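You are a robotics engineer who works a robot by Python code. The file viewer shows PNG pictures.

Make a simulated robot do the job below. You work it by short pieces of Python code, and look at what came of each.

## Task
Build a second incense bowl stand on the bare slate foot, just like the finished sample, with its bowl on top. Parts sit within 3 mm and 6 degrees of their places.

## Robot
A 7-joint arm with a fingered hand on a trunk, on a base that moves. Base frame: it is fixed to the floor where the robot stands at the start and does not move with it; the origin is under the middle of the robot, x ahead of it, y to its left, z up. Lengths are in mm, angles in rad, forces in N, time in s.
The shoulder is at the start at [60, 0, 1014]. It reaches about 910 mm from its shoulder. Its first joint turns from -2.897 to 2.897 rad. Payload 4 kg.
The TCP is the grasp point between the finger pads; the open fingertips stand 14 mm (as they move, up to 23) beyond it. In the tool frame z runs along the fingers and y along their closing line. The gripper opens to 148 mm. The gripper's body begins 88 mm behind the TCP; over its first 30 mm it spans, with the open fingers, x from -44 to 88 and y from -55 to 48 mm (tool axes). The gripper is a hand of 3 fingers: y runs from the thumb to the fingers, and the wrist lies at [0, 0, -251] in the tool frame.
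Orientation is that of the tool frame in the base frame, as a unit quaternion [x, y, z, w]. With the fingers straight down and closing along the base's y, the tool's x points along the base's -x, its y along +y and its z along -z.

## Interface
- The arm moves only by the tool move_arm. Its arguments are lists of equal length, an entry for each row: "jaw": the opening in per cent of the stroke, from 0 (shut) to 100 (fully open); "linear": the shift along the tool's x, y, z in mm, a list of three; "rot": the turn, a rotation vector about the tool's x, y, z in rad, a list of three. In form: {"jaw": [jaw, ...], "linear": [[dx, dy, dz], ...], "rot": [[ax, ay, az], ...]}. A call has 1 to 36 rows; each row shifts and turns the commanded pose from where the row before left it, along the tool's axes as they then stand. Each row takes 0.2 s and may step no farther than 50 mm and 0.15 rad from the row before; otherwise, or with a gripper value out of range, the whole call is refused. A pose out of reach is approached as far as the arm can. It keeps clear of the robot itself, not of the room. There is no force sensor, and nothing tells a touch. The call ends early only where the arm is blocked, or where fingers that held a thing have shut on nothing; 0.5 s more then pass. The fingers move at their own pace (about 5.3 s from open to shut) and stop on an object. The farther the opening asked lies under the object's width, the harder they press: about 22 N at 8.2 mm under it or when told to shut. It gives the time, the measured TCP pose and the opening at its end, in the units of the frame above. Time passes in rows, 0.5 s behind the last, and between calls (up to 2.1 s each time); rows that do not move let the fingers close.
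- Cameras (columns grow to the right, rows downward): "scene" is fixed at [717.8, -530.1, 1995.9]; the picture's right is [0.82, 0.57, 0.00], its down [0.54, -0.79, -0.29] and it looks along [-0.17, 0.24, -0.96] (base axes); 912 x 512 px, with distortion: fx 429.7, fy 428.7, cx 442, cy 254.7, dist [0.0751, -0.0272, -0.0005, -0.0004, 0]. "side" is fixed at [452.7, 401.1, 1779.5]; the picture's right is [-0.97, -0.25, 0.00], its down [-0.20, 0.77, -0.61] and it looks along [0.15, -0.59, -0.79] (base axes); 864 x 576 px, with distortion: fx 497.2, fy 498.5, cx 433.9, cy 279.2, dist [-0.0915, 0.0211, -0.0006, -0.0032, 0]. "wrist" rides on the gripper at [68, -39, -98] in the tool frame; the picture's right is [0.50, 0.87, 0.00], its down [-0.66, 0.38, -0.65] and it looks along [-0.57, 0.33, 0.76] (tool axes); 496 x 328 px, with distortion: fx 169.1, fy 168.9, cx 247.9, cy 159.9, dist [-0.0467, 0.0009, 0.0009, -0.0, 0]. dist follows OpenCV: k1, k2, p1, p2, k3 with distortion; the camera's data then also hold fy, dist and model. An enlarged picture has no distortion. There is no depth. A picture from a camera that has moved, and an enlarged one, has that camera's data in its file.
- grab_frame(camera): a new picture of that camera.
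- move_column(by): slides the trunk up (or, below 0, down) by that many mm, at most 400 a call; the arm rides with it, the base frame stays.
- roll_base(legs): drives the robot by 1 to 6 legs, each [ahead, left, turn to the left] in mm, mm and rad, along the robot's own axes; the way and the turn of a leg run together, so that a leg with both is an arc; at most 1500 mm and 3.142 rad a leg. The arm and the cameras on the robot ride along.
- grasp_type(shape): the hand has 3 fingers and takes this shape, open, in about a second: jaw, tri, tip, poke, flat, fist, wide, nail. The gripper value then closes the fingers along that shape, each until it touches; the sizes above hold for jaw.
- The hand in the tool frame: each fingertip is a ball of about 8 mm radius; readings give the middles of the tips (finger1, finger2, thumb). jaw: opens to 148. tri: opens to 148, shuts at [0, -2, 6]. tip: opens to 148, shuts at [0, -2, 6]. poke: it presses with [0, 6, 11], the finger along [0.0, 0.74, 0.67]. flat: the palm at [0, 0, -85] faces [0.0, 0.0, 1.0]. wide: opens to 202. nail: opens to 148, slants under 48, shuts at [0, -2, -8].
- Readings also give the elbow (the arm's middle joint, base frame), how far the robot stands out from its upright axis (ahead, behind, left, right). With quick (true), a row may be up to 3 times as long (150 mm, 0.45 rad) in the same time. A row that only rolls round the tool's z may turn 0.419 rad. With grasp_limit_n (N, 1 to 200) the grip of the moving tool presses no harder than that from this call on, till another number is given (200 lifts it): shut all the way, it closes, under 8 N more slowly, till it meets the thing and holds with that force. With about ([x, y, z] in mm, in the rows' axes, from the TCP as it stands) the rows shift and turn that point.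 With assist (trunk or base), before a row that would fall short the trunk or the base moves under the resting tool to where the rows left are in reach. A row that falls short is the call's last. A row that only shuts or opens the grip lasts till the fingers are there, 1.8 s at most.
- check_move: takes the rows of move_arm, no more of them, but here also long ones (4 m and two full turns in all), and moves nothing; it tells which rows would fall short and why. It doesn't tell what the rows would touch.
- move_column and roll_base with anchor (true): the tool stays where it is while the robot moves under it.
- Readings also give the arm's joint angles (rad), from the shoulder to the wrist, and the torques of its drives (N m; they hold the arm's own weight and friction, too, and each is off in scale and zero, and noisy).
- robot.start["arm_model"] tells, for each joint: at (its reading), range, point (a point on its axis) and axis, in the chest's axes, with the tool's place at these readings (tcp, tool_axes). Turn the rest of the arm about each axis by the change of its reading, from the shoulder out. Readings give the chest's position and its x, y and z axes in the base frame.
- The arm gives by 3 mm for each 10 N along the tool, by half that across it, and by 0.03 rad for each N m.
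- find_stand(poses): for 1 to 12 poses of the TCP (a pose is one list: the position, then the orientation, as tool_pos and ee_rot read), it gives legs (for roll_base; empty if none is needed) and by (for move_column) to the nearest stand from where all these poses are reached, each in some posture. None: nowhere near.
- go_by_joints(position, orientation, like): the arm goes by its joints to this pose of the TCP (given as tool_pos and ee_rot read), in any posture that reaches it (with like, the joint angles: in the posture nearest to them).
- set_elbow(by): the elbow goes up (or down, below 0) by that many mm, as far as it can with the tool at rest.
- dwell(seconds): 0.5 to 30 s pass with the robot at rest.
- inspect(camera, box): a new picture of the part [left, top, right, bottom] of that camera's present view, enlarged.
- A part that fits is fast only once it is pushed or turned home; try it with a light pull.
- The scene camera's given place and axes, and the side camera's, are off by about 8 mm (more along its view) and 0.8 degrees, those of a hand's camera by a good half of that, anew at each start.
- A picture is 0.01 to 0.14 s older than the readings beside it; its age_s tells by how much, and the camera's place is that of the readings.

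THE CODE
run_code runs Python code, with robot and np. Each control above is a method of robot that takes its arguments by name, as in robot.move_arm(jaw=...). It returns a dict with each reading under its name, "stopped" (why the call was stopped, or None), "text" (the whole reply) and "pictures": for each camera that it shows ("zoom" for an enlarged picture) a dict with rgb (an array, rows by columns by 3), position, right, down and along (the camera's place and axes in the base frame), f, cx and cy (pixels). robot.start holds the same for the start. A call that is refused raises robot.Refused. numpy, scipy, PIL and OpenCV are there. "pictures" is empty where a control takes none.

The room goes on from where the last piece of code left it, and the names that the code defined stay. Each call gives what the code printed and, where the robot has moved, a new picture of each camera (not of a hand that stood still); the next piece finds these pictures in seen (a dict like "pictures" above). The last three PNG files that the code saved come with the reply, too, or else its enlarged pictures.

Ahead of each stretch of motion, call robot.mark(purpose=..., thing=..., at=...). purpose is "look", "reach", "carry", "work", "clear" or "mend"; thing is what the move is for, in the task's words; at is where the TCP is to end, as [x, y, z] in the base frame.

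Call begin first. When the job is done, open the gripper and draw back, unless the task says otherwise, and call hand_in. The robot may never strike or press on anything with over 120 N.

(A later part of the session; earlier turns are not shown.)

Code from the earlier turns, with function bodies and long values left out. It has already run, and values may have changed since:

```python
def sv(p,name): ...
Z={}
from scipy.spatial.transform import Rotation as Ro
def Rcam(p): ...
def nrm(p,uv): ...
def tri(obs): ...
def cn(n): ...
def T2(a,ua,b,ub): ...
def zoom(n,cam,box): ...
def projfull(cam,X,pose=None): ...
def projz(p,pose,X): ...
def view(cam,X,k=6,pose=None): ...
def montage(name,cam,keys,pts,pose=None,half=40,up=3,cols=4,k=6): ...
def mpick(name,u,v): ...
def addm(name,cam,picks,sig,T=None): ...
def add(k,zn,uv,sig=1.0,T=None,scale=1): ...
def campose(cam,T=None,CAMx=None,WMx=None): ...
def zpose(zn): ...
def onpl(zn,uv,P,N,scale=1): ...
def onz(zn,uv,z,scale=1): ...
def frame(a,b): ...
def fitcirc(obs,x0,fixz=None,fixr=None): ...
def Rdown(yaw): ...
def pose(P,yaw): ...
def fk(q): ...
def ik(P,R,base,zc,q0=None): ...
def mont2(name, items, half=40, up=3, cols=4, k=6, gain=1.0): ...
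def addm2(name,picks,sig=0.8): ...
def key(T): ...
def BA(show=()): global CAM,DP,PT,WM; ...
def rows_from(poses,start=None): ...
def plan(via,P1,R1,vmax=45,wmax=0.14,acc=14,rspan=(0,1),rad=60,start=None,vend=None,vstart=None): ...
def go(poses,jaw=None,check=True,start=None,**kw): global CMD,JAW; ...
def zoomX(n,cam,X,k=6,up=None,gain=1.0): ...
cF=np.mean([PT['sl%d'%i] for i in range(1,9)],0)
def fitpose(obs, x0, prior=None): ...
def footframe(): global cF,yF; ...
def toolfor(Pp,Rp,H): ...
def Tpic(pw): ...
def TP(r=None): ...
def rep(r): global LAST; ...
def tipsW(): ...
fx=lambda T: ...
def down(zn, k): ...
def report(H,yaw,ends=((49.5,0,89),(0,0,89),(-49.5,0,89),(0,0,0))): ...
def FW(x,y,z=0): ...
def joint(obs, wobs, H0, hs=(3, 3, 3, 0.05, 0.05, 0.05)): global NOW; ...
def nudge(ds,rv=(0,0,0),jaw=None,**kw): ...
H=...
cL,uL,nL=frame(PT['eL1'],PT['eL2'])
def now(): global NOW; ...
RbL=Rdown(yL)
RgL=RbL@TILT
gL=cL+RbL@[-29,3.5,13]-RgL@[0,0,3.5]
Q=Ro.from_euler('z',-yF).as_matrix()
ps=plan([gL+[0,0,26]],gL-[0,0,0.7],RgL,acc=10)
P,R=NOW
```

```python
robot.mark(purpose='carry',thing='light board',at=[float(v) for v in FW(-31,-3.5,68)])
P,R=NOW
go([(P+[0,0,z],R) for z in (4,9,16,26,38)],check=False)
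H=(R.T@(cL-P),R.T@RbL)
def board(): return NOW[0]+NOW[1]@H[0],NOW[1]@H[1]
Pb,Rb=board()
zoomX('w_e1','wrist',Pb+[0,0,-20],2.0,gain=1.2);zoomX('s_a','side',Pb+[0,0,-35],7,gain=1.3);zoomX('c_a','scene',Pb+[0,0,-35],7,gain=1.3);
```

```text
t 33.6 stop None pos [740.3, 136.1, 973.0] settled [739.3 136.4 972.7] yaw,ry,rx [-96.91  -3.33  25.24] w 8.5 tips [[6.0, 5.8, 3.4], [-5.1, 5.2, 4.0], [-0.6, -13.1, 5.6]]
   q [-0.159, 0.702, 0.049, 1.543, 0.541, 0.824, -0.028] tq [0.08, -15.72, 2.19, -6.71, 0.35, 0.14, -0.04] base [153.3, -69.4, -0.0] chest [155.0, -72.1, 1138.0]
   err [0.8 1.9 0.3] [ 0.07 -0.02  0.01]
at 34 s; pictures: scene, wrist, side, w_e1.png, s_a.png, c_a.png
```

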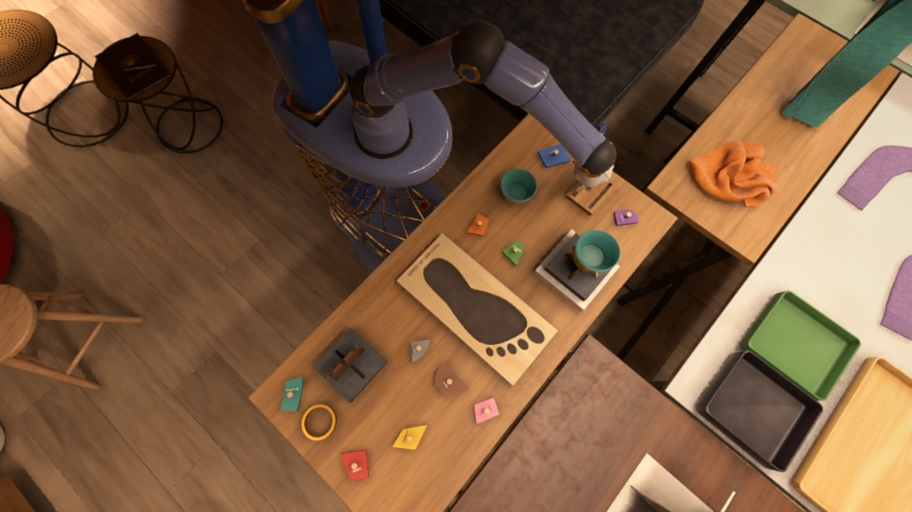

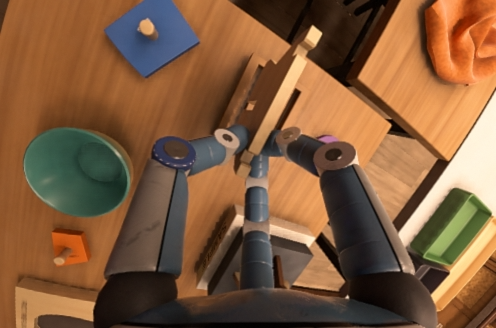

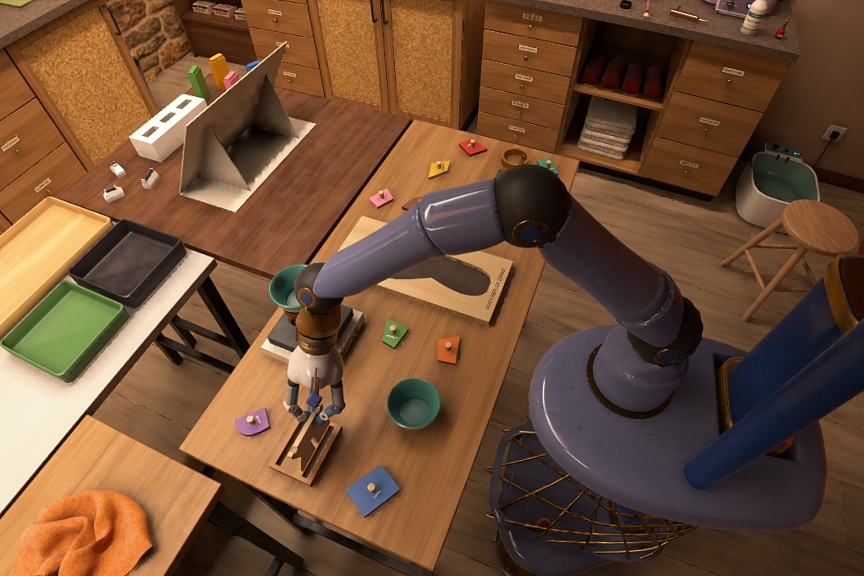

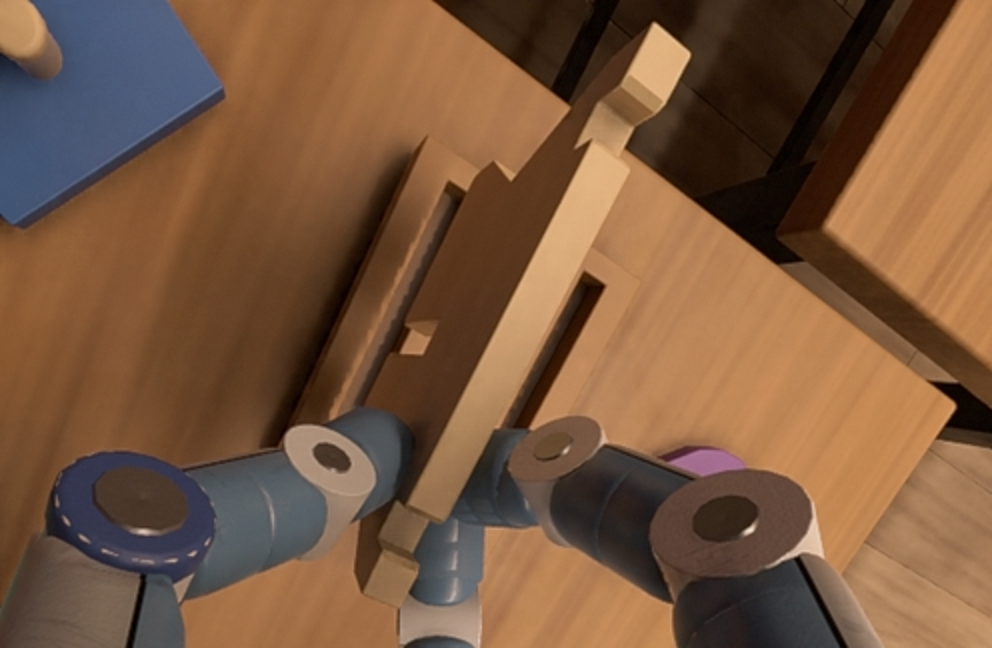

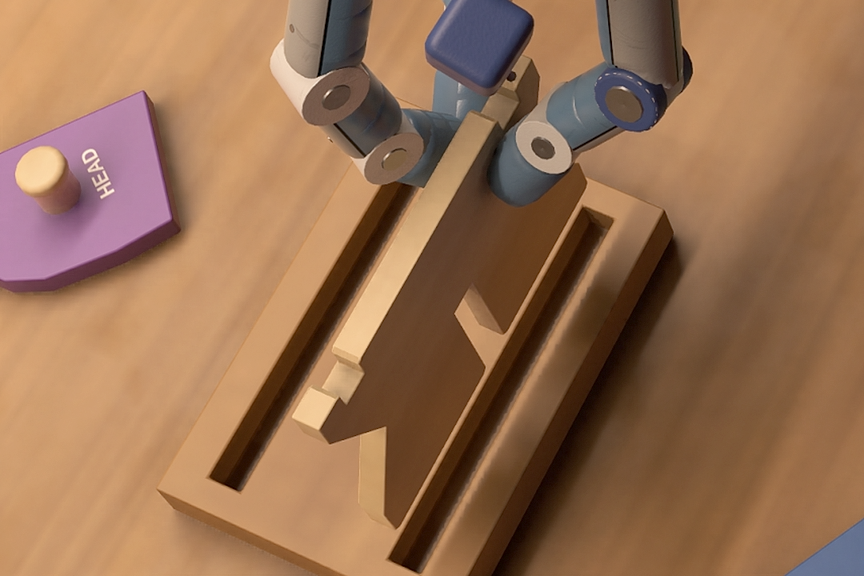

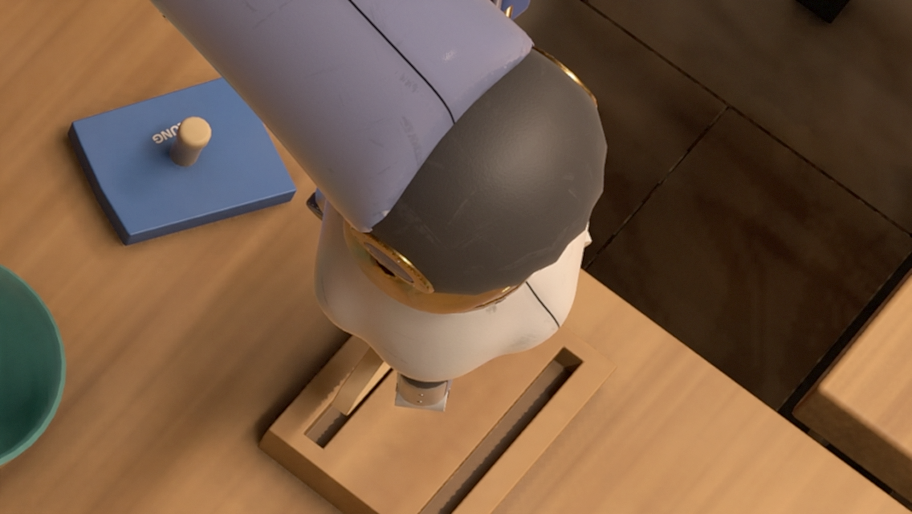

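```python
ow=[('w_e1',2,(45.5,0,0),(658,61)),('w_e1',2,(-45.5,0,0),(391,580)),('w_e1',2,(36,-4,41),(509,180)),('w_e1',2,(49.5,-4,75),(495,161)),('w_e1',2,(4.4,-4,44.5),(437,320)),('w_e1',2,(-4.4,-4,44.5),(423,355)),
 ('s_a',1,(45.5,0,0),(314,410)),('s_a',1,(36,-4,41),(386,427)),('s_a',1,(49.5,-4,75),(385,515)),('s_a',1,(49.5,4,75),(359,504)),('s_a',1,(4.4,-4,44.5),(454,313)),('s_a',1,(-4.4,-4,44.5),(471,285))]
H=joint(ow,[('w_e1',2,PT['rkC'],(428,136)),('w_e1',2,PT['rkD'],(639,281))],H)
print(np.degrees(Ro.from_matrix(board()[1]@RbL.T).as_rotvec()))
yT=yF-np.pi
Pt,Rt=toolfor(cF+[0,0,78+89+17],Rdown(yT),H);print(Pt)
P,R=NOW
ps=plan([[P[0]-10,P[1]-5,1020],[640,-40,1075],Pt+[4,30,22]],Pt,Rt,rad=50,rspan=(0.05,0.92))
c=robot.check_move(jaw=[0.]*len(ps),linear=rows_from(ps)[0],rot=rows_from(ps)[1]);print(len(ps),c['text'])
if c['text'].startswith('every row'):
    go(ps,check=False);report(H,yT);Pb,Rb=board()
    zoomX('w_f1','wrist',Pb+[0,0,-20],2.0,gain=1.4);zoomX('s_f','side',cF+[0,0,115],9,gain=1.4);zoomX('c_f','scene',cF+[0,0,115],7,gain=1.3);
```

```text
tool [739.67 136.56 972.56] corr [-0.13  0.31 -0.29] in hand [33.76 -4.44  3.06] [ -1.59 -26.83  -0.35]
  res [-0.35  0.48 -0.18  0.24  1.22 -0.61 -2.07  0.62  1.48 -1.06 -0.25 -0.69  0.36 -0.45 -0.33  0.65  0.47  0.56 -0.58 -0.89 -0.33  1.7   0.33 -2.03 -0.34 -0.21
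  0.52  1.1 ]
[-1.61 -1.47 -0.09]
[ 467.1  -612.72 1048.43]
22 every row is in reach
fingertips at the last pose, as now bent (base frame): [[476.0, -620.0, 1049.0], [466.0, -618.0, 1043.0], [474.0, -601.0, 1044.0]]
t 38.5 stop None pos [467.1, -612.9, 1047.9] settled [ 466.1 -612.6 1047.6] yaw,ry,rx [172.55 -26.79  -1.65] w 9.3 tips [[5.7, 4.2, 3.6], [-5.3, 4.9, 3.8], [-0.6, -13.1, 5.6]]
   q [0.984, 0.763, -0.564, 1.3, 0.911, 1.21, -0.061] tq [-0.29, -16.99, -1.13, -6.42, 0.52, 0.05, -0.04] base [153.3, -69.4, -0.0] chest [154.6, -71.1, 1139.2]
   err [-1.    0.12 -0.83] [0.1  0.03 0.11]
   (49.5, 0, 89) in foot frame [48.42  0.28 94.11]
   (0, 0, 89) in foot frame [-1.08  0.19 94.15]
   (-49.5, 0, 89) in foot frame [-50.58   0.09  94.19]
   (0, 0, 0) in foot frame [ -1.01   0.04 183.15]
   rot err [0.1  0.04 0.11]
at 38 s; pictures: scene, wrist, side, w_f1.png, s_f.png, c_f.png
```

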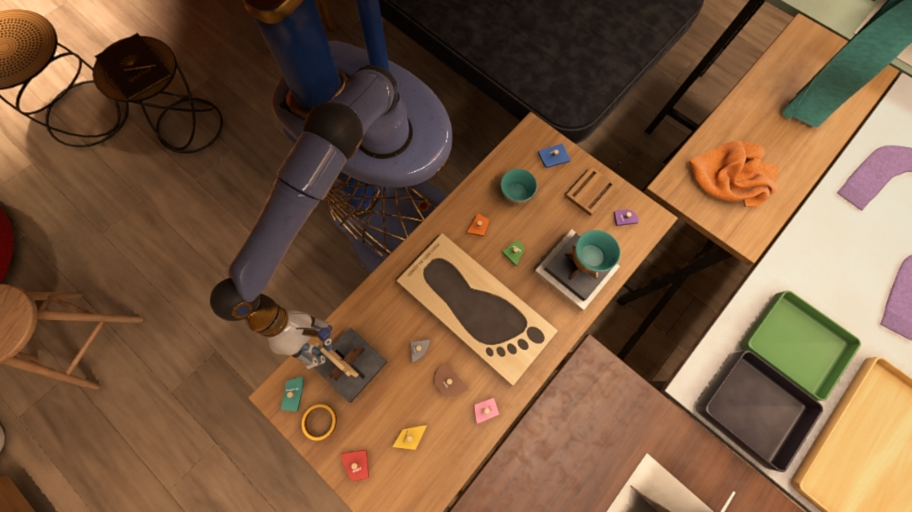

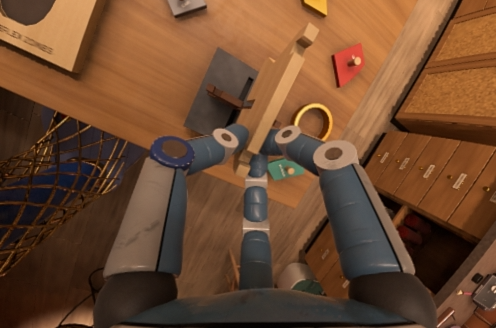

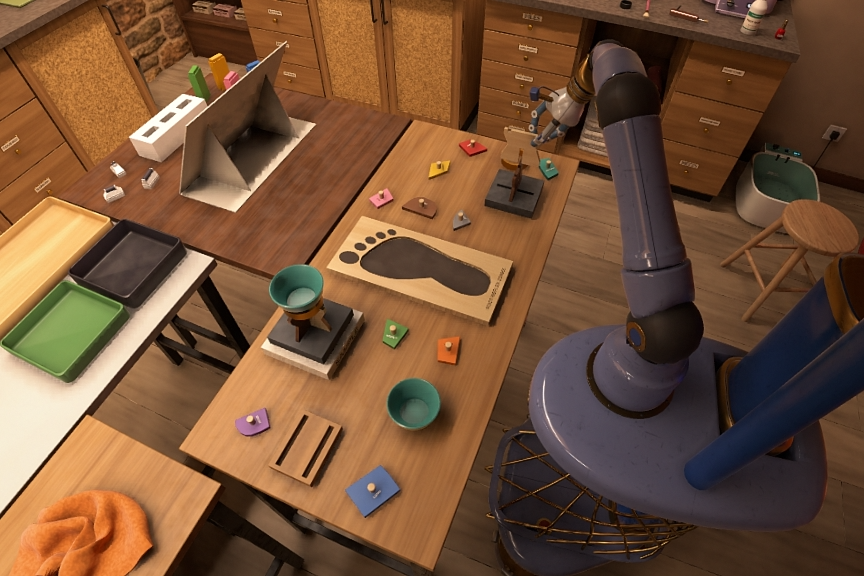

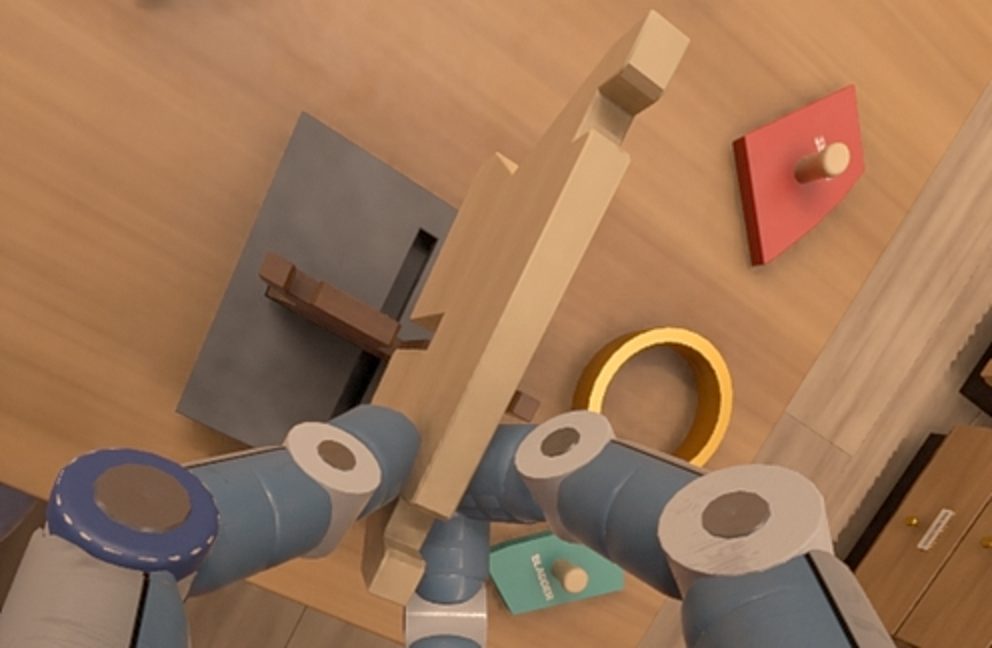

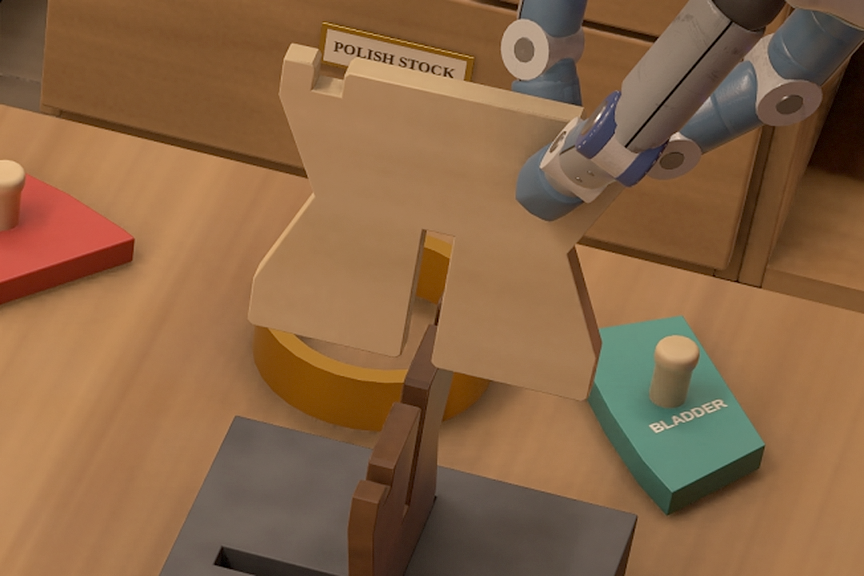

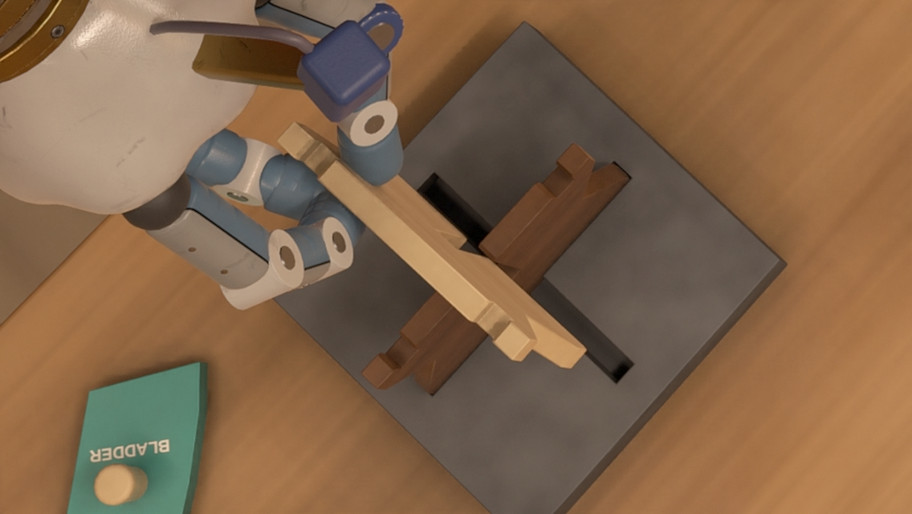

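```python
dE1,dE2=FW(-0.4,45.7,78),FW(-0.1,-45.9,78)
ow=[('w_f1',2,(45.5,0,0),(659,50)),('w_f1',2,(-45.5,0,0),(395,576)),('w_f1',2,(36,-4,41),(513,175)),('w_f1',2,(49.5,-4,75),(497,153)),('w_f1',2,(4.4,-4,44.5),(443,314)),('w_f1',2,(-4.4,-4,44.5),(427,349)),
 ('s_f',1,(45.5,0,0),(302,55)),('s_f',1,(36,-4,41),(313,195)),('s_f',1,(-36,-4,41),(567,253)),('s_f',1,(49.5,-4,75),(253,283)),('s_f',1,(-49.5,-4,75),(595,360)),('s_f',1,(4.4,-4,44.5),(422,229)),('s_f',1,(-4.4,-4,44.5),(455,236)),
 ('c_f',1,(45.5,0,0),(513,342)),('c_f',1,(-45.5,0,0),(295,139)),('c_f',1,(49.5,-4,75),(581,351)),('c_f',1,(49.5,4,75),(564,368))]
H=joint(ow,[('w_f1',2,PT['ftD'],(303,111)),('w_f1',2,PT['ftC'],(176,411)),('w_f1',2,dE1,(277,269)),('w_f1',2,dE2,(526,406)),('w_f1',2,PT['kred'],(837,158))],H);report(H,yT)
```

```text
tool [ 466.06 -613.12 1047.82] corr [-0.54 -0.37  0.07] in hand [33.68 -5.67  3.37] [ -1.46 -26.4   -1.4 ]
  res [-1.07  0.69  1.05  0.74  0.63 -1.84 -1.13  0.66  0.87 -0.59  0.41  0.02 -0.31 -0.29  0.42 -0.33 -0.96 -1.15  0.42 -0.89 -2.13  0.66 -0.26  0.88 -2.46  0.87
 -0.91 -1.81  1.31  1.81 -2.76 -3.1  -2.89 -0.39  0.02 -0.52 -0.16  0.14 -0.82  0.23 -0.32  0.27  0.77  0.65]
   (49.5, 0, 89) in foot frame [49.17  1.77 94.42]
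   (0, 0, 89) in foot frame [-0.32  0.77 94.08]
   (-49.5, 0, 89) in foot frame [-49.81  -0.23  93.75]
   (0, 0, 0) in foot frame [ -0.93   0.77 183.08]
   rot err [-0.   -0.39  1.15]
at 38 s; pictures: none, as the robot has not moved
```

```python
Pt,Rt=toolfor(cF+[0,0,78+89+3.5],Rdown(yT),H)
go(plan([],Pt,Rt,acc=4,vmax=5),check=False);report(H,yT);Pb,Rb=board()
def three(z):
    Pb,Rb=board()
    zoomX('w_f1','wrist',Pb+[0,0,-20],2.0,gain=1.4);zoomX('s_f','side',cF+[0,0,z],9,gain=1.4);zoomX('c_f','scene',cF+[0,0,z],8,gain=1.3)
three(115)
```

```text
t 39.5 stop None pos [470.9, -613.4, 1037.6] settled [ 469.9 -613.1 1037.3] yaw,ry,rx [171.16 -26.38  -2.56] w 9.3 tips [[5.7, 4.2, 3.6], [-5.3, 4.9, 3.8], [-0.6, -13.1, 5.6]]
   q [0.972, 0.768, -0.562, 1.328, 0.922, 1.166, -0.058] tq [-0.27, -16.98, -1.54, -6.34, 0.36, 0.01, 0.02] base [153.3, -69.4, -0.0] chest [154.6, -71.0, 1139.2]
   err [3.12 0.23 1.85] [-0.35 -0.03 -0.11]
   (49.5, 0, 89) in foot frame [52.68 -0.02 83.42]
   (0, 0, 89) in foot frame [ 3.18  0.07 83.36]
   (-49.5, 0, 89) in foot frame [-46.32   0.17  83.3 ]
   (0, 0, 0) in foot frame [  3.07   0.61 172.36]
   rot err [-0.35 -0.07 -0.11]
at 39 s; pictures: scene, wrist, side, w_f1.png, s_f.png, c_f.png
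```

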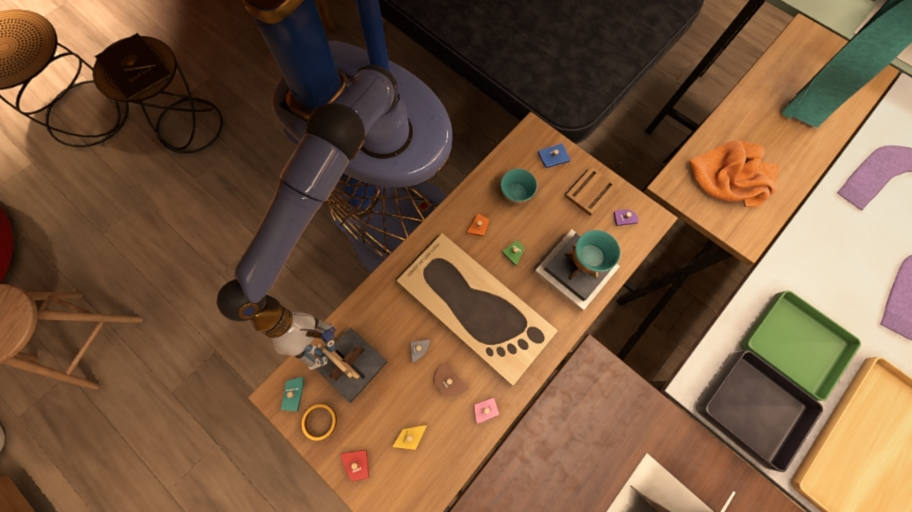

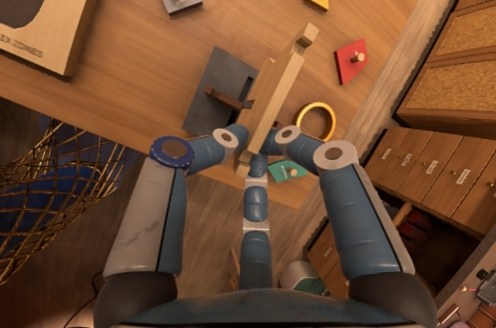

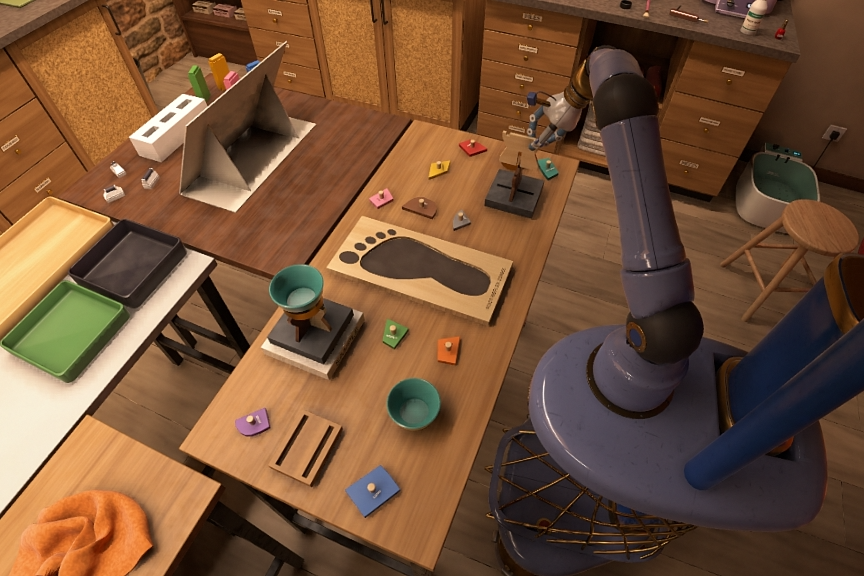

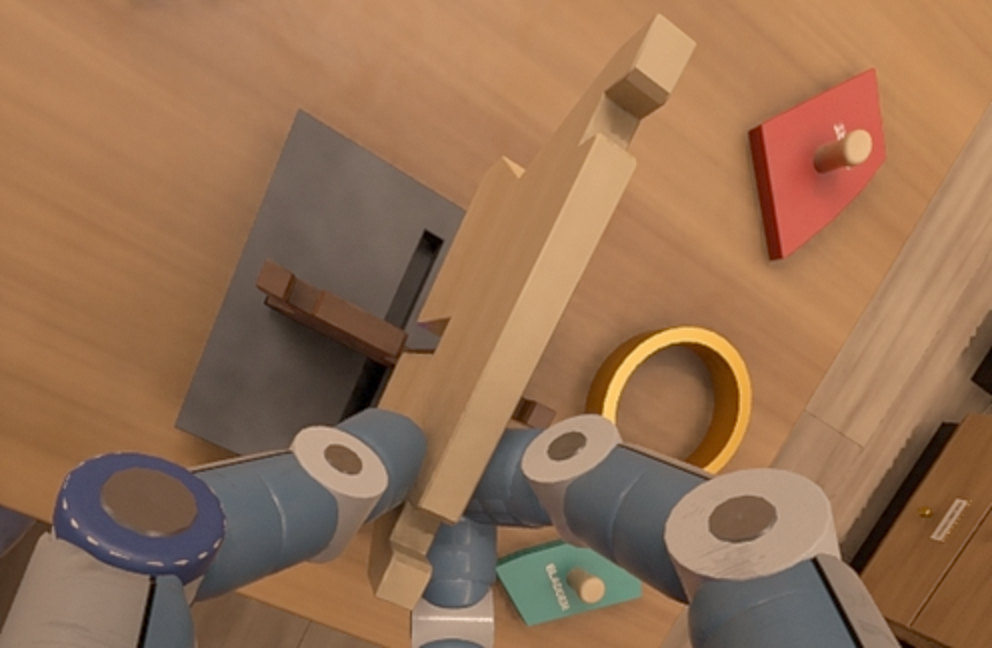

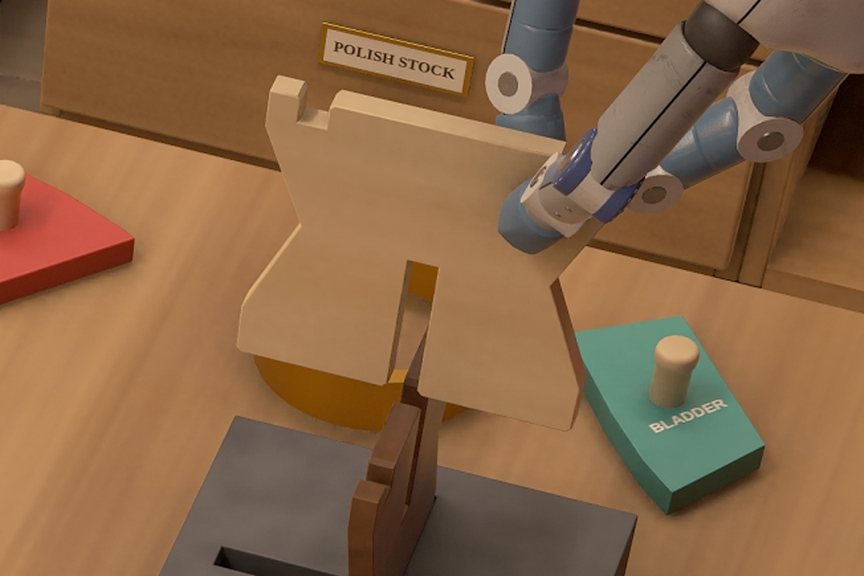

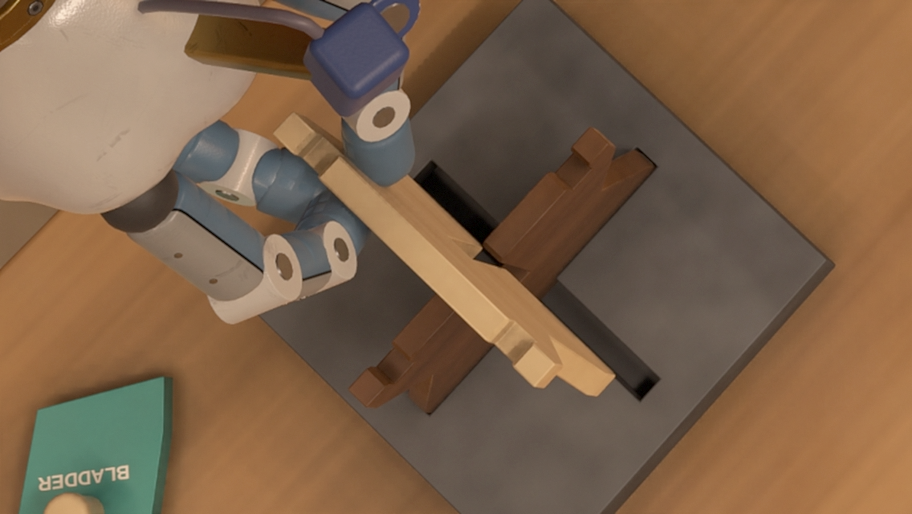

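```python
ow=[('w_f1',2,(45.5,0,0),(665,54)),('w_f1',2,(-45.5,0,0),(401,580)),('w_f1',2,(36,-4,41),(519,179)),('w_f1',2,(49.5,-4,75),(503,156)),('w_f1',2,(4.4,-4,44.5),(450,317)),('w_f1',2,(-4.4,-4,44.5),(434,353)),
 ('s_f',1,(45.5,0,0),(288,87)),('s_f',1,(36,-4,41),(300,224)),('s_f',1,(-36,-4,41),(550,286)),('s_f',1,(49.5,-4,75),(241,309)),('s_f',1,(-49.5,-4,75),(579,392)),('s_f',1,(4.4,-4,44.5),(406,260)),('s_f',1,(-4.4,-4,44.5),(439,267)),
 ('c_f',1,(45.5,0,0),(536,367)),('c_f',1,(-45.5,0,0),(293,133)),('c_f',1,(49.5,-4,75),(611,376)),('c_f',1,(49.5,4,75),(592,395))]
H=joint(ow,[('w_f1',2,PT['ftD'],(300,108)),('w_f1',2,PT['ftC'],(175,427)),('w_f1',2,dE1,(275,279)),('w_f1',2,dE2,(542,417)),('w_f1',2,PT['kred'],(857,146))],H);report(H,yT)
Pt,Rt=toolfor(cF+[0,0,78+89+2],Rdown(yT),H)
Pb,Rb=board();d=Q@(Pb+Rb@[0,0,89]-cF);print(d)
nudge([(-d[0]*0.5,-d[1]*.5,-1.5),(-d[0]*0.85,-d[1],-3.5)]);report(H,yT);three(115)
```

```text
tool [ 469.01 -613.03 1036.72] corr [-1.39  0.22 -0.73] in hand [33.37 -5.57  3.61] [ -1.15 -26.1   -1.57]
  res [-1.4   1.27  1.67  0.85  0.49 -2.11 -1.3   0.34  0.43 -0.28  0.03 -0.16 -0.21 -0.9  -0.61  0.31 -1.45 -1.87 -0.49  0.7  -3.65 -0.16  0.23  0.49 -2.39  0.8
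 -1.66 -2.55  1.67  1.43 -3.2  -3.03 -3.9  -0.07 -0.01 -0.04 -0.03 -0.46 -0.63  0.16 -1.06 -0.07  1.64  0.58]
   (49.5, 0, 89) in foot frame [52.12  0.47 82.79]
   (0, 0, 89) in foot frame [ 2.62  0.35 82.44]
   (-49.5, 0, 89) in foot frame [-46.88   0.23  82.1 ]
   (0, 0, 0) in foot frame [  2.     0.49 171.44]
   rot err [-0.09 -0.4   0.14]
[ 2.62  0.35 82.44]
t 40.2 stop None pos [468.4, -614.7, 1033.5] settled [ 467.4 -614.4 1033.2] yaw,ry,rx [171.21 -26.42  -2.58] w 9.1 tips [[5.7, 4.2, 3.6], [-5.3, 4.9, 3.8], [-0.6, -13.1, 5.6]]
   q [0.977, 0.771, -0.56, 1.333, 0.925, 1.162, -0.066] tq [-0.31, -17.05, -1.33, -6.35, 0.42, 0.05, -0.01] base [153.3, -69.4, -0.0] chest [154.7, -71.2, 1139.2]
   err [ 0.64 -1.29 -0.02] [-0.03 -0.01  0.03]
   (49.5, 0, 89) in foot frame [50.69 -1.09 79.28]
   (0, 0, 89) in foot frame [ 1.2  -1.23 78.93]
   (-49.5, 0, 89) in foot frame [-48.3   -1.38  78.57]
   (0, 0, 0) in foot frame [  0.55  -1.04 167.92]
   rot err [-0.13 -0.41  0.17]
at 40 s; pictures: scene, wrist, side, w_f1.png, s_f.png, c_f.png
```

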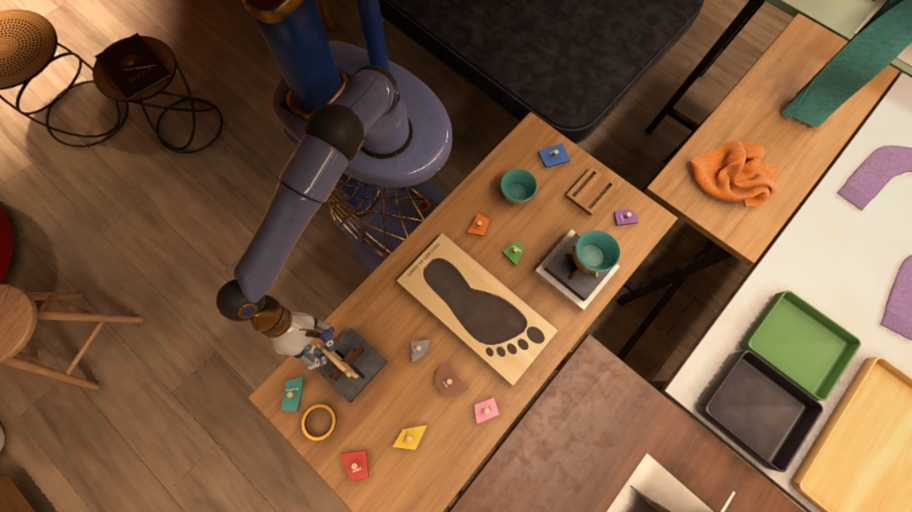

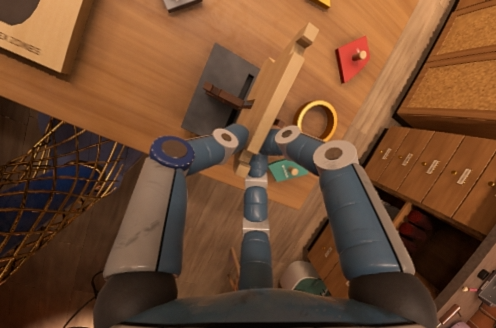

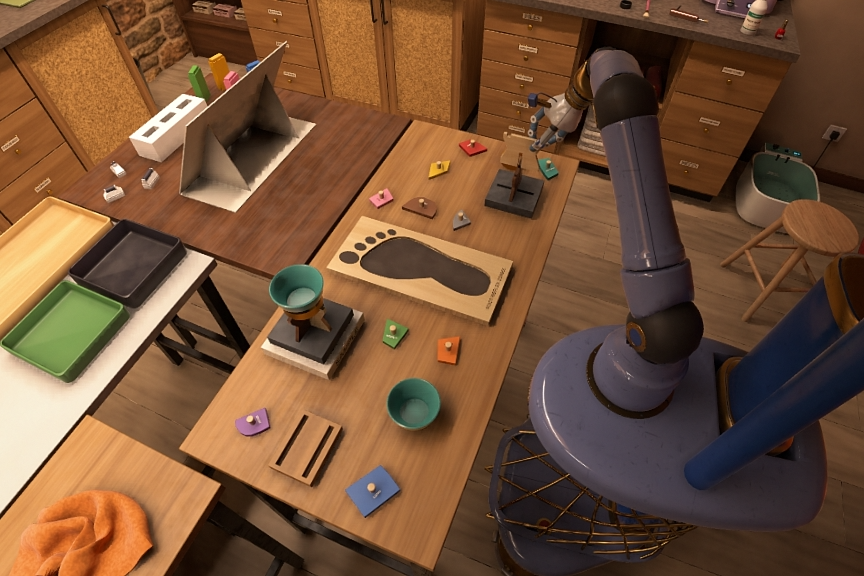

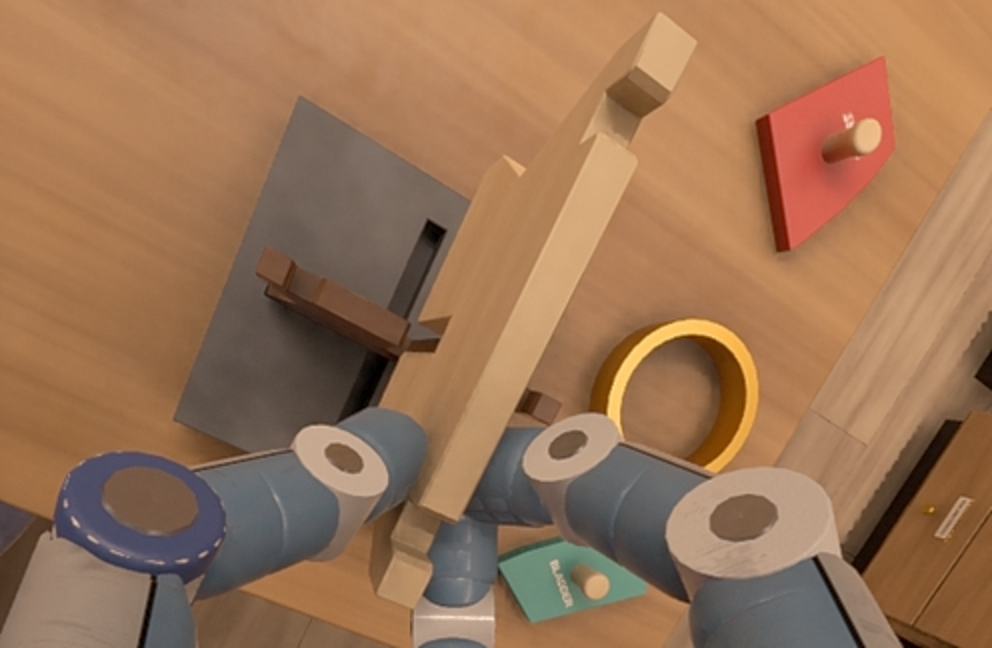

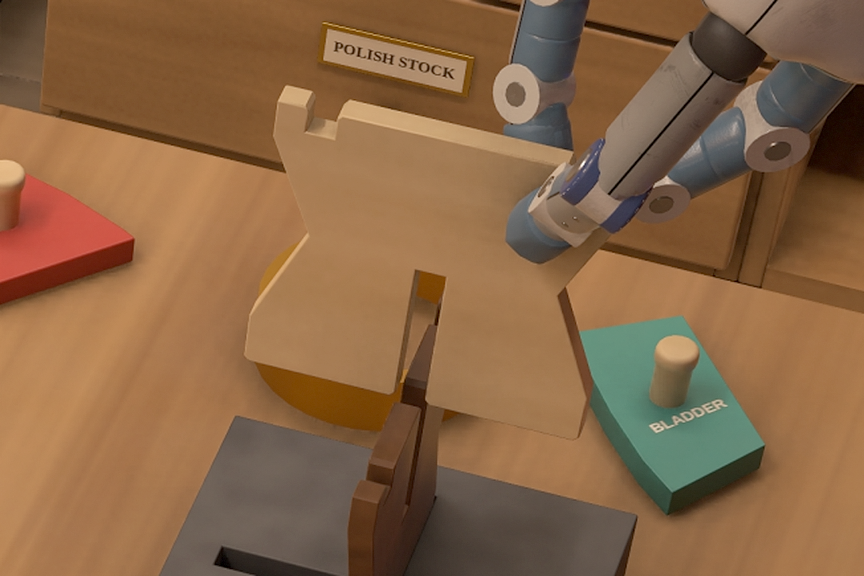

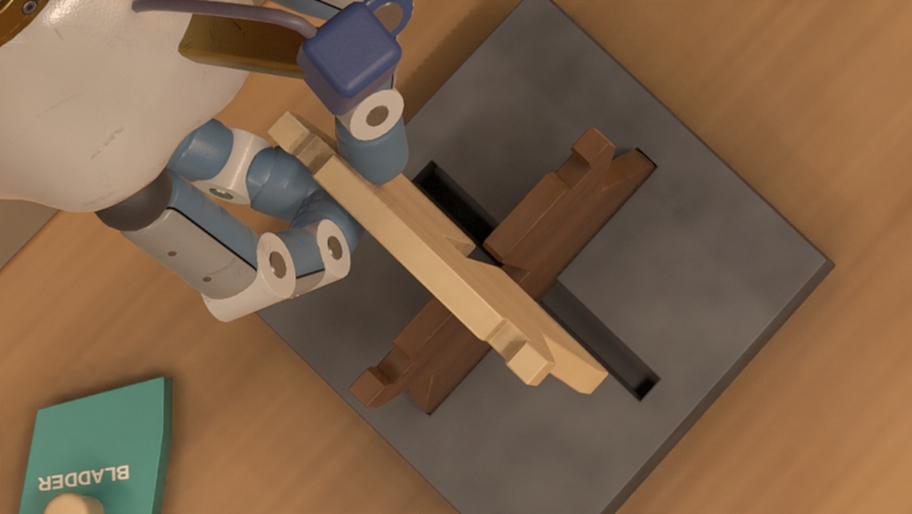

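```python
ow=[('w_f1',2,(45.7,0,0),(666,53)),('w_f1',2,(-45.7,0,0),(402,579)),('w_f1',2,(36,-4,41),(520,178)),('w_f1',2,(50,-4,75),(504,155)),('w_f1',2,(4.5,-4,44.5),(451,316)),('w_f1',2,(-4.5,-4,44.5),(435,352)),
 ('s_f',1,(45.7,0,0),(296,97)),('s_f',1,(36,-4,41),(308,234)),('s_f',1,(-36,-4,41),(557,295)),('s_f',1,(50,-4,75),(249,319)),('s_f',1,(-50,-4,75),(586,401)),('s_f',1,(4.5,-4,44.5),(414,269)),('s_f',1,(-4.5,-4,44.5),(447,276)),
 ('c_f',1,(45.7,0,0),(529,365)),('c_f',1,(-45.7,0,0),(287,131)),('c_f',1,(50,-4,75),(604,374)),('c_f',1,(50,4,75),(585,393))]
H=joint(ow,[('w_f1',2,PT['ftD'],(300,95)),('w_f1',2,PT['ftC'],(173,419)),('w_f1',2,dE1,(274,267)),('w_f1',2,dE2,(546,409)),('w_f1',2,PT['kred'],(867,135))],H);report(H,yT)
Pb,Rb=board();d=Q@(Pb+Rb@[0,0,80]-cF)-[-0.2,0,0];print(d)
if np.abs(d[:2]).max()<1.3:
    nudge([(-d[0]*.8,-d[1]*.8,z) for z in (-1,-3,-6,-10,-16,-23,-30,-36,-40)]);report(H,yT);three(85)
```

```text
tool [ 466.5  -613.98 1033.32] corr [-1.4   0.57 -0.03] in hand [33.39 -5.57  3.65] [ -1.1  -26.33  -1.36]
  res [-0.94  0.9   1.15  1.26  0.35 -1.8  -1.14 -0.11  0.26 -0.36 -0.37  0.14 -0.76 -0.94 -0.26  0.01 -0.63 -1.54 -1.47 -0.2  -0.92  0.32  0.01  0.92 -1.98  1.35
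 -1.25 -1.76  1.41  1.29 -2.29 -2.31 -2.97  0.51  0.15 -0.12  0.02  0.11 -0.36 -0.31 -0.5  -0.25  0.99  0.98]
   (49.5, 0, 89) in foot frame [49.44 -0.76 79.18]
   (0, 0, 89) in foot frame [-0.06 -0.75 79.02]
   (-49.5, 0, 89) in foot frame [-49.56  -0.73  78.86]
   (0, 0, 0) in foot frame [ -0.35  -0.71 168.02]
   rot err [-0.02 -0.19 -0.02]
[ 0.11 -0.74 88.02]
t 42.3 stop None pos [468.8, -613.6, 994.0] settled [ 467.8 -613.3  993.7] yaw,ry,rx [171.17 -26.43  -2.48] w 9.1 tips [[7.4, 3.9, 2.7], [-5.3, 4.9, 3.8], [-0.6, -13.1, 5.6]]
   q [0.99, 0.82, -0.527, 1.372, 0.96, 1.093, -0.126] tq [-0.08, -17.51, -1.24, -6.08, 0.43, 0.06, -0.03] base [153.3, -69.4, -0.0] chest [154.6, -71.3, 1139.2]
   err [1.31 0.08 0.38] [ 0.11 -0.01 -0.04]
   (49.5, 0, 89) in foot frame [50.64  0.15 39.56]
   (0, 0, 89) in foot frame [ 1.14  0.21 39.41]
   (-49.5, 0, 89) in foot frame [-48.36   0.26  39.25]
   (0, 0, 0) in foot frame [  0.86   0.06 128.4 ]
   rot err [ 0.09 -0.18 -0.06]
at 42 s; pictures: scene, wrist, side, w_f1.png, s_f.png, c_f.png
```

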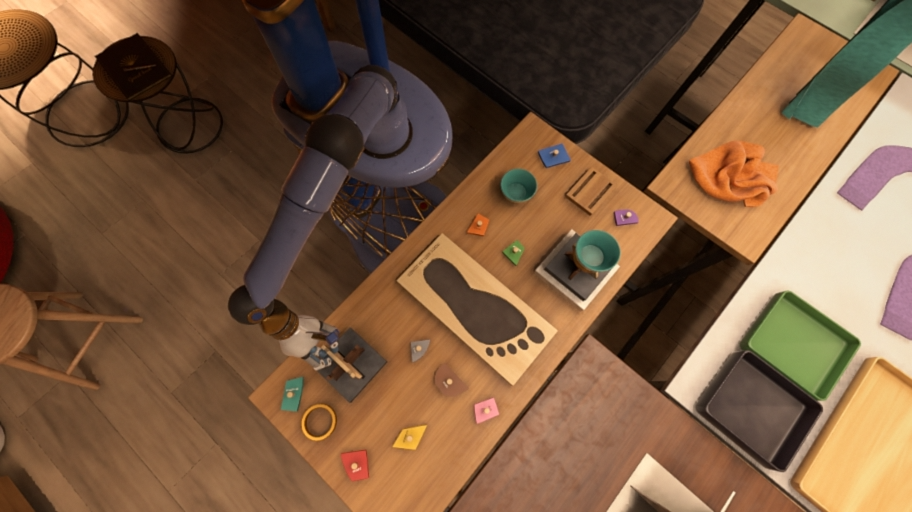

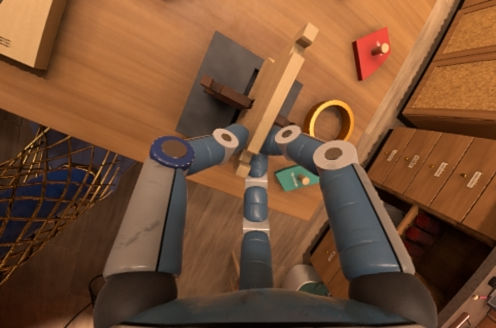

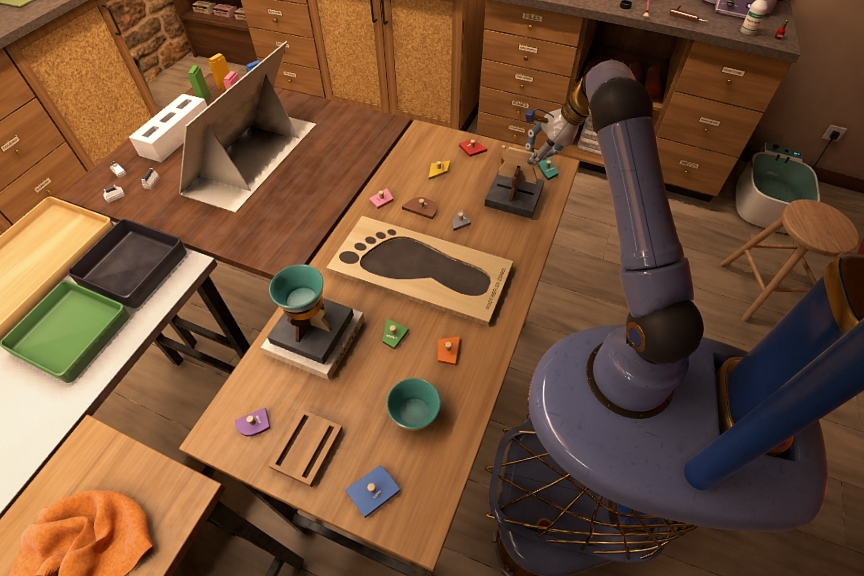

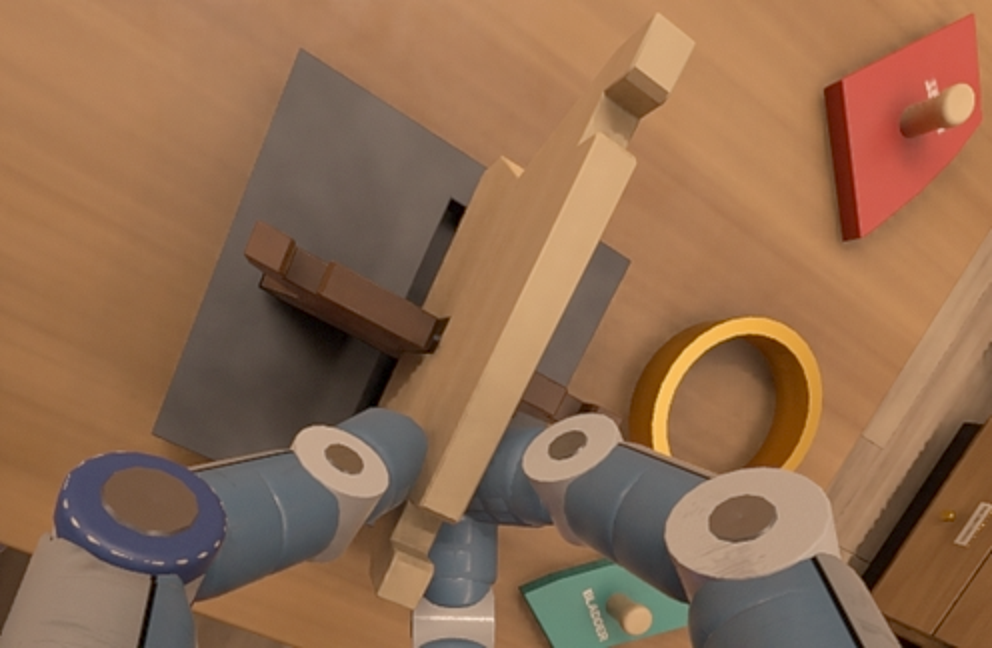

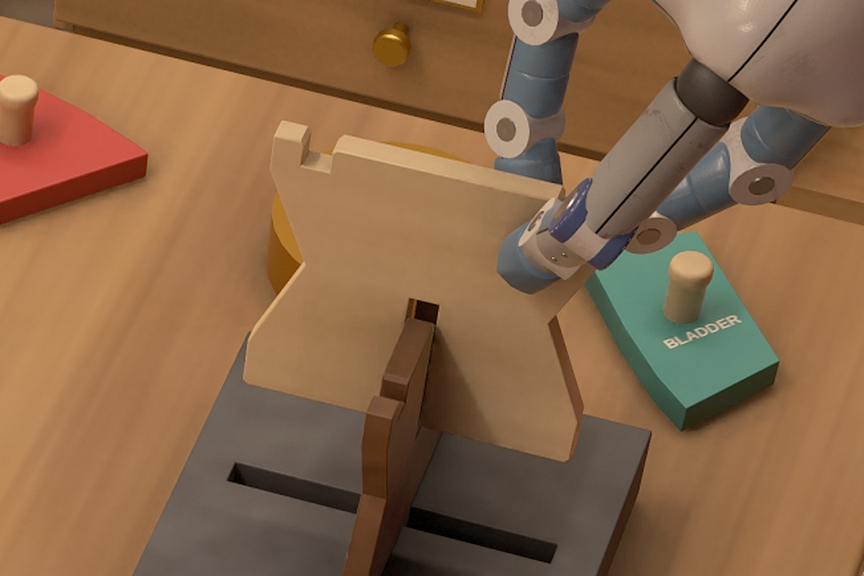

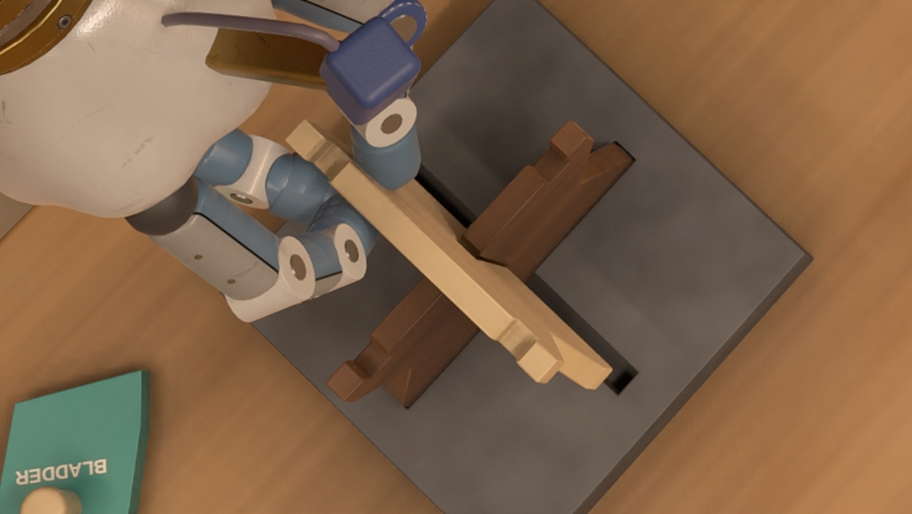

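```python
ow=[('w_f1',2,(45.7,0,0),(664,54)),('w_f1',2,(-45.7,0,0),(404,580)),('w_f1',2,(36,-4,41),(519,178)),('w_f1',2,(50,-4,75),(503,156)),('w_f1',2,(4.5,-4,44.5),(450,316)),('w_f1',2,(-4.5,-4,44.5),(434,353)),
 ('s_f',1,(45.7,0,0),(293,132)),('s_f',1,(36,-4,41),(305,264)),('s_f',1,(-36,-4,41),(547,324)),('s_f',1,(50,-4,75),(247,346)),('s_f',1,(-50,-4,75),(577,426)),('s_f',1,(4.5,-4,44.5),(408,297)),('s_f',1,(-4.5,-4,44.5),(440,305)),
 ('c_f',1,(45.7,0,0),(537,362)),('c_f',1,(-45.7,0,0),(305,138)),('c_f',1,(50,-4,75),(609,370)),('c_f',1,(50,4,75),(591,389))]
H=joint(ow,[('w_f1',2,PT['ftD'],(301,47)),('w_f1',2,PT['ftC'],(151,434)),('w_f1',2,dE1,(270,247)),('w_f1',2,PT['ftA'],(631,260)),('w_f1',2,PT['kred'],(960,104))],H);report(H,yT)
Pb,Rb=board();d=Q@(Pb+Rb@[0,0,65]-cF)-[-0.1,0,0];print(d)
if np.abs(d[:2]).max()<1.3:
    nudge([(-d[0]*.8,-d[1]*.8,z) for z in (-2,-4.5,-7,-10,-15,-22,-29,-34,-36.5)]);report(H,yT);three(55)
```

```text
tool [ 466.84 -613.57  993.41] corr [-1.46 -0.12 -0.44] in hand [33.35 -5.46  3.82] [ -0.88 -26.35  -1.49]
  res [-0.55  0.82  0.57  0.94  0.27 -1.6  -1.39 -0.52  0.42 -0.15 -0.14 -0.15 -1.2  -0.74 -0.66 -0.28  0.27 -1.15 -1.3  -1.59 -1.28  0.41  0.24  2.05 -1.47  1.44
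 -0.17 -1.03  0.43  1.37 -2.32 -2.2  -3.17 -0.12  0.57  0.58  1.05 -0.2  -0.83  0.   -0.18  0.57  0.49  0.43]
   (49.5, 0, 89) in foot frame [49.74  0.06 39.09]
   (0, 0, 89) in foot frame [ 0.24 -0.05 38.94]
   (-49.5, 0, 89) in foot frame [-49.26  -0.16  38.8 ]
   (0, 0, 0) in foot frame [ -0.01  -0.42 127.94]
   rot err [ 0.24 -0.17  0.12]
[ 0.27 -0.15 62.94]
t 44.4 stop None pos [467.8, -613.4, 956.8] settled [ 466.8 -613.1  956.5] yaw,ry,rx [170.98 -26.43  -2.67] w 9.1 tips [[7.4, 3.9, 2.7], [-5.3, 4.9, 3.8], [-0.6, -13.1, 5.6]]
   q [1.007, 0.866, -0.494, 1.401, 0.997, 1.03, -0.183] tq [-0.35, -17.34, -1.24, -5.85, 0.42, 0.09, -0.03] base [153.3, -69.4, -0.0] chest [154.6, -71.3, 1139.2]
   err [ 0.16  0.33 -0.41] [-0.07 -0.02 -0.18]
   (49.5, 0, 89) in foot frame [49.69  0.17  2.2 ]
   (0, 0, 89) in foot frame [0.19 0.22 2.04]
   (-49.5, 0, 89) in foot frame [-49.31   0.27   1.87]
   (0, 0, 0) in foot frame [-0.1  -0.04 91.04]
   rot err [ 0.17 -0.19 -0.05]
at 44 s; pictures: scene, wrist, side, w_f1.png, s_f.png, c_f.png
```

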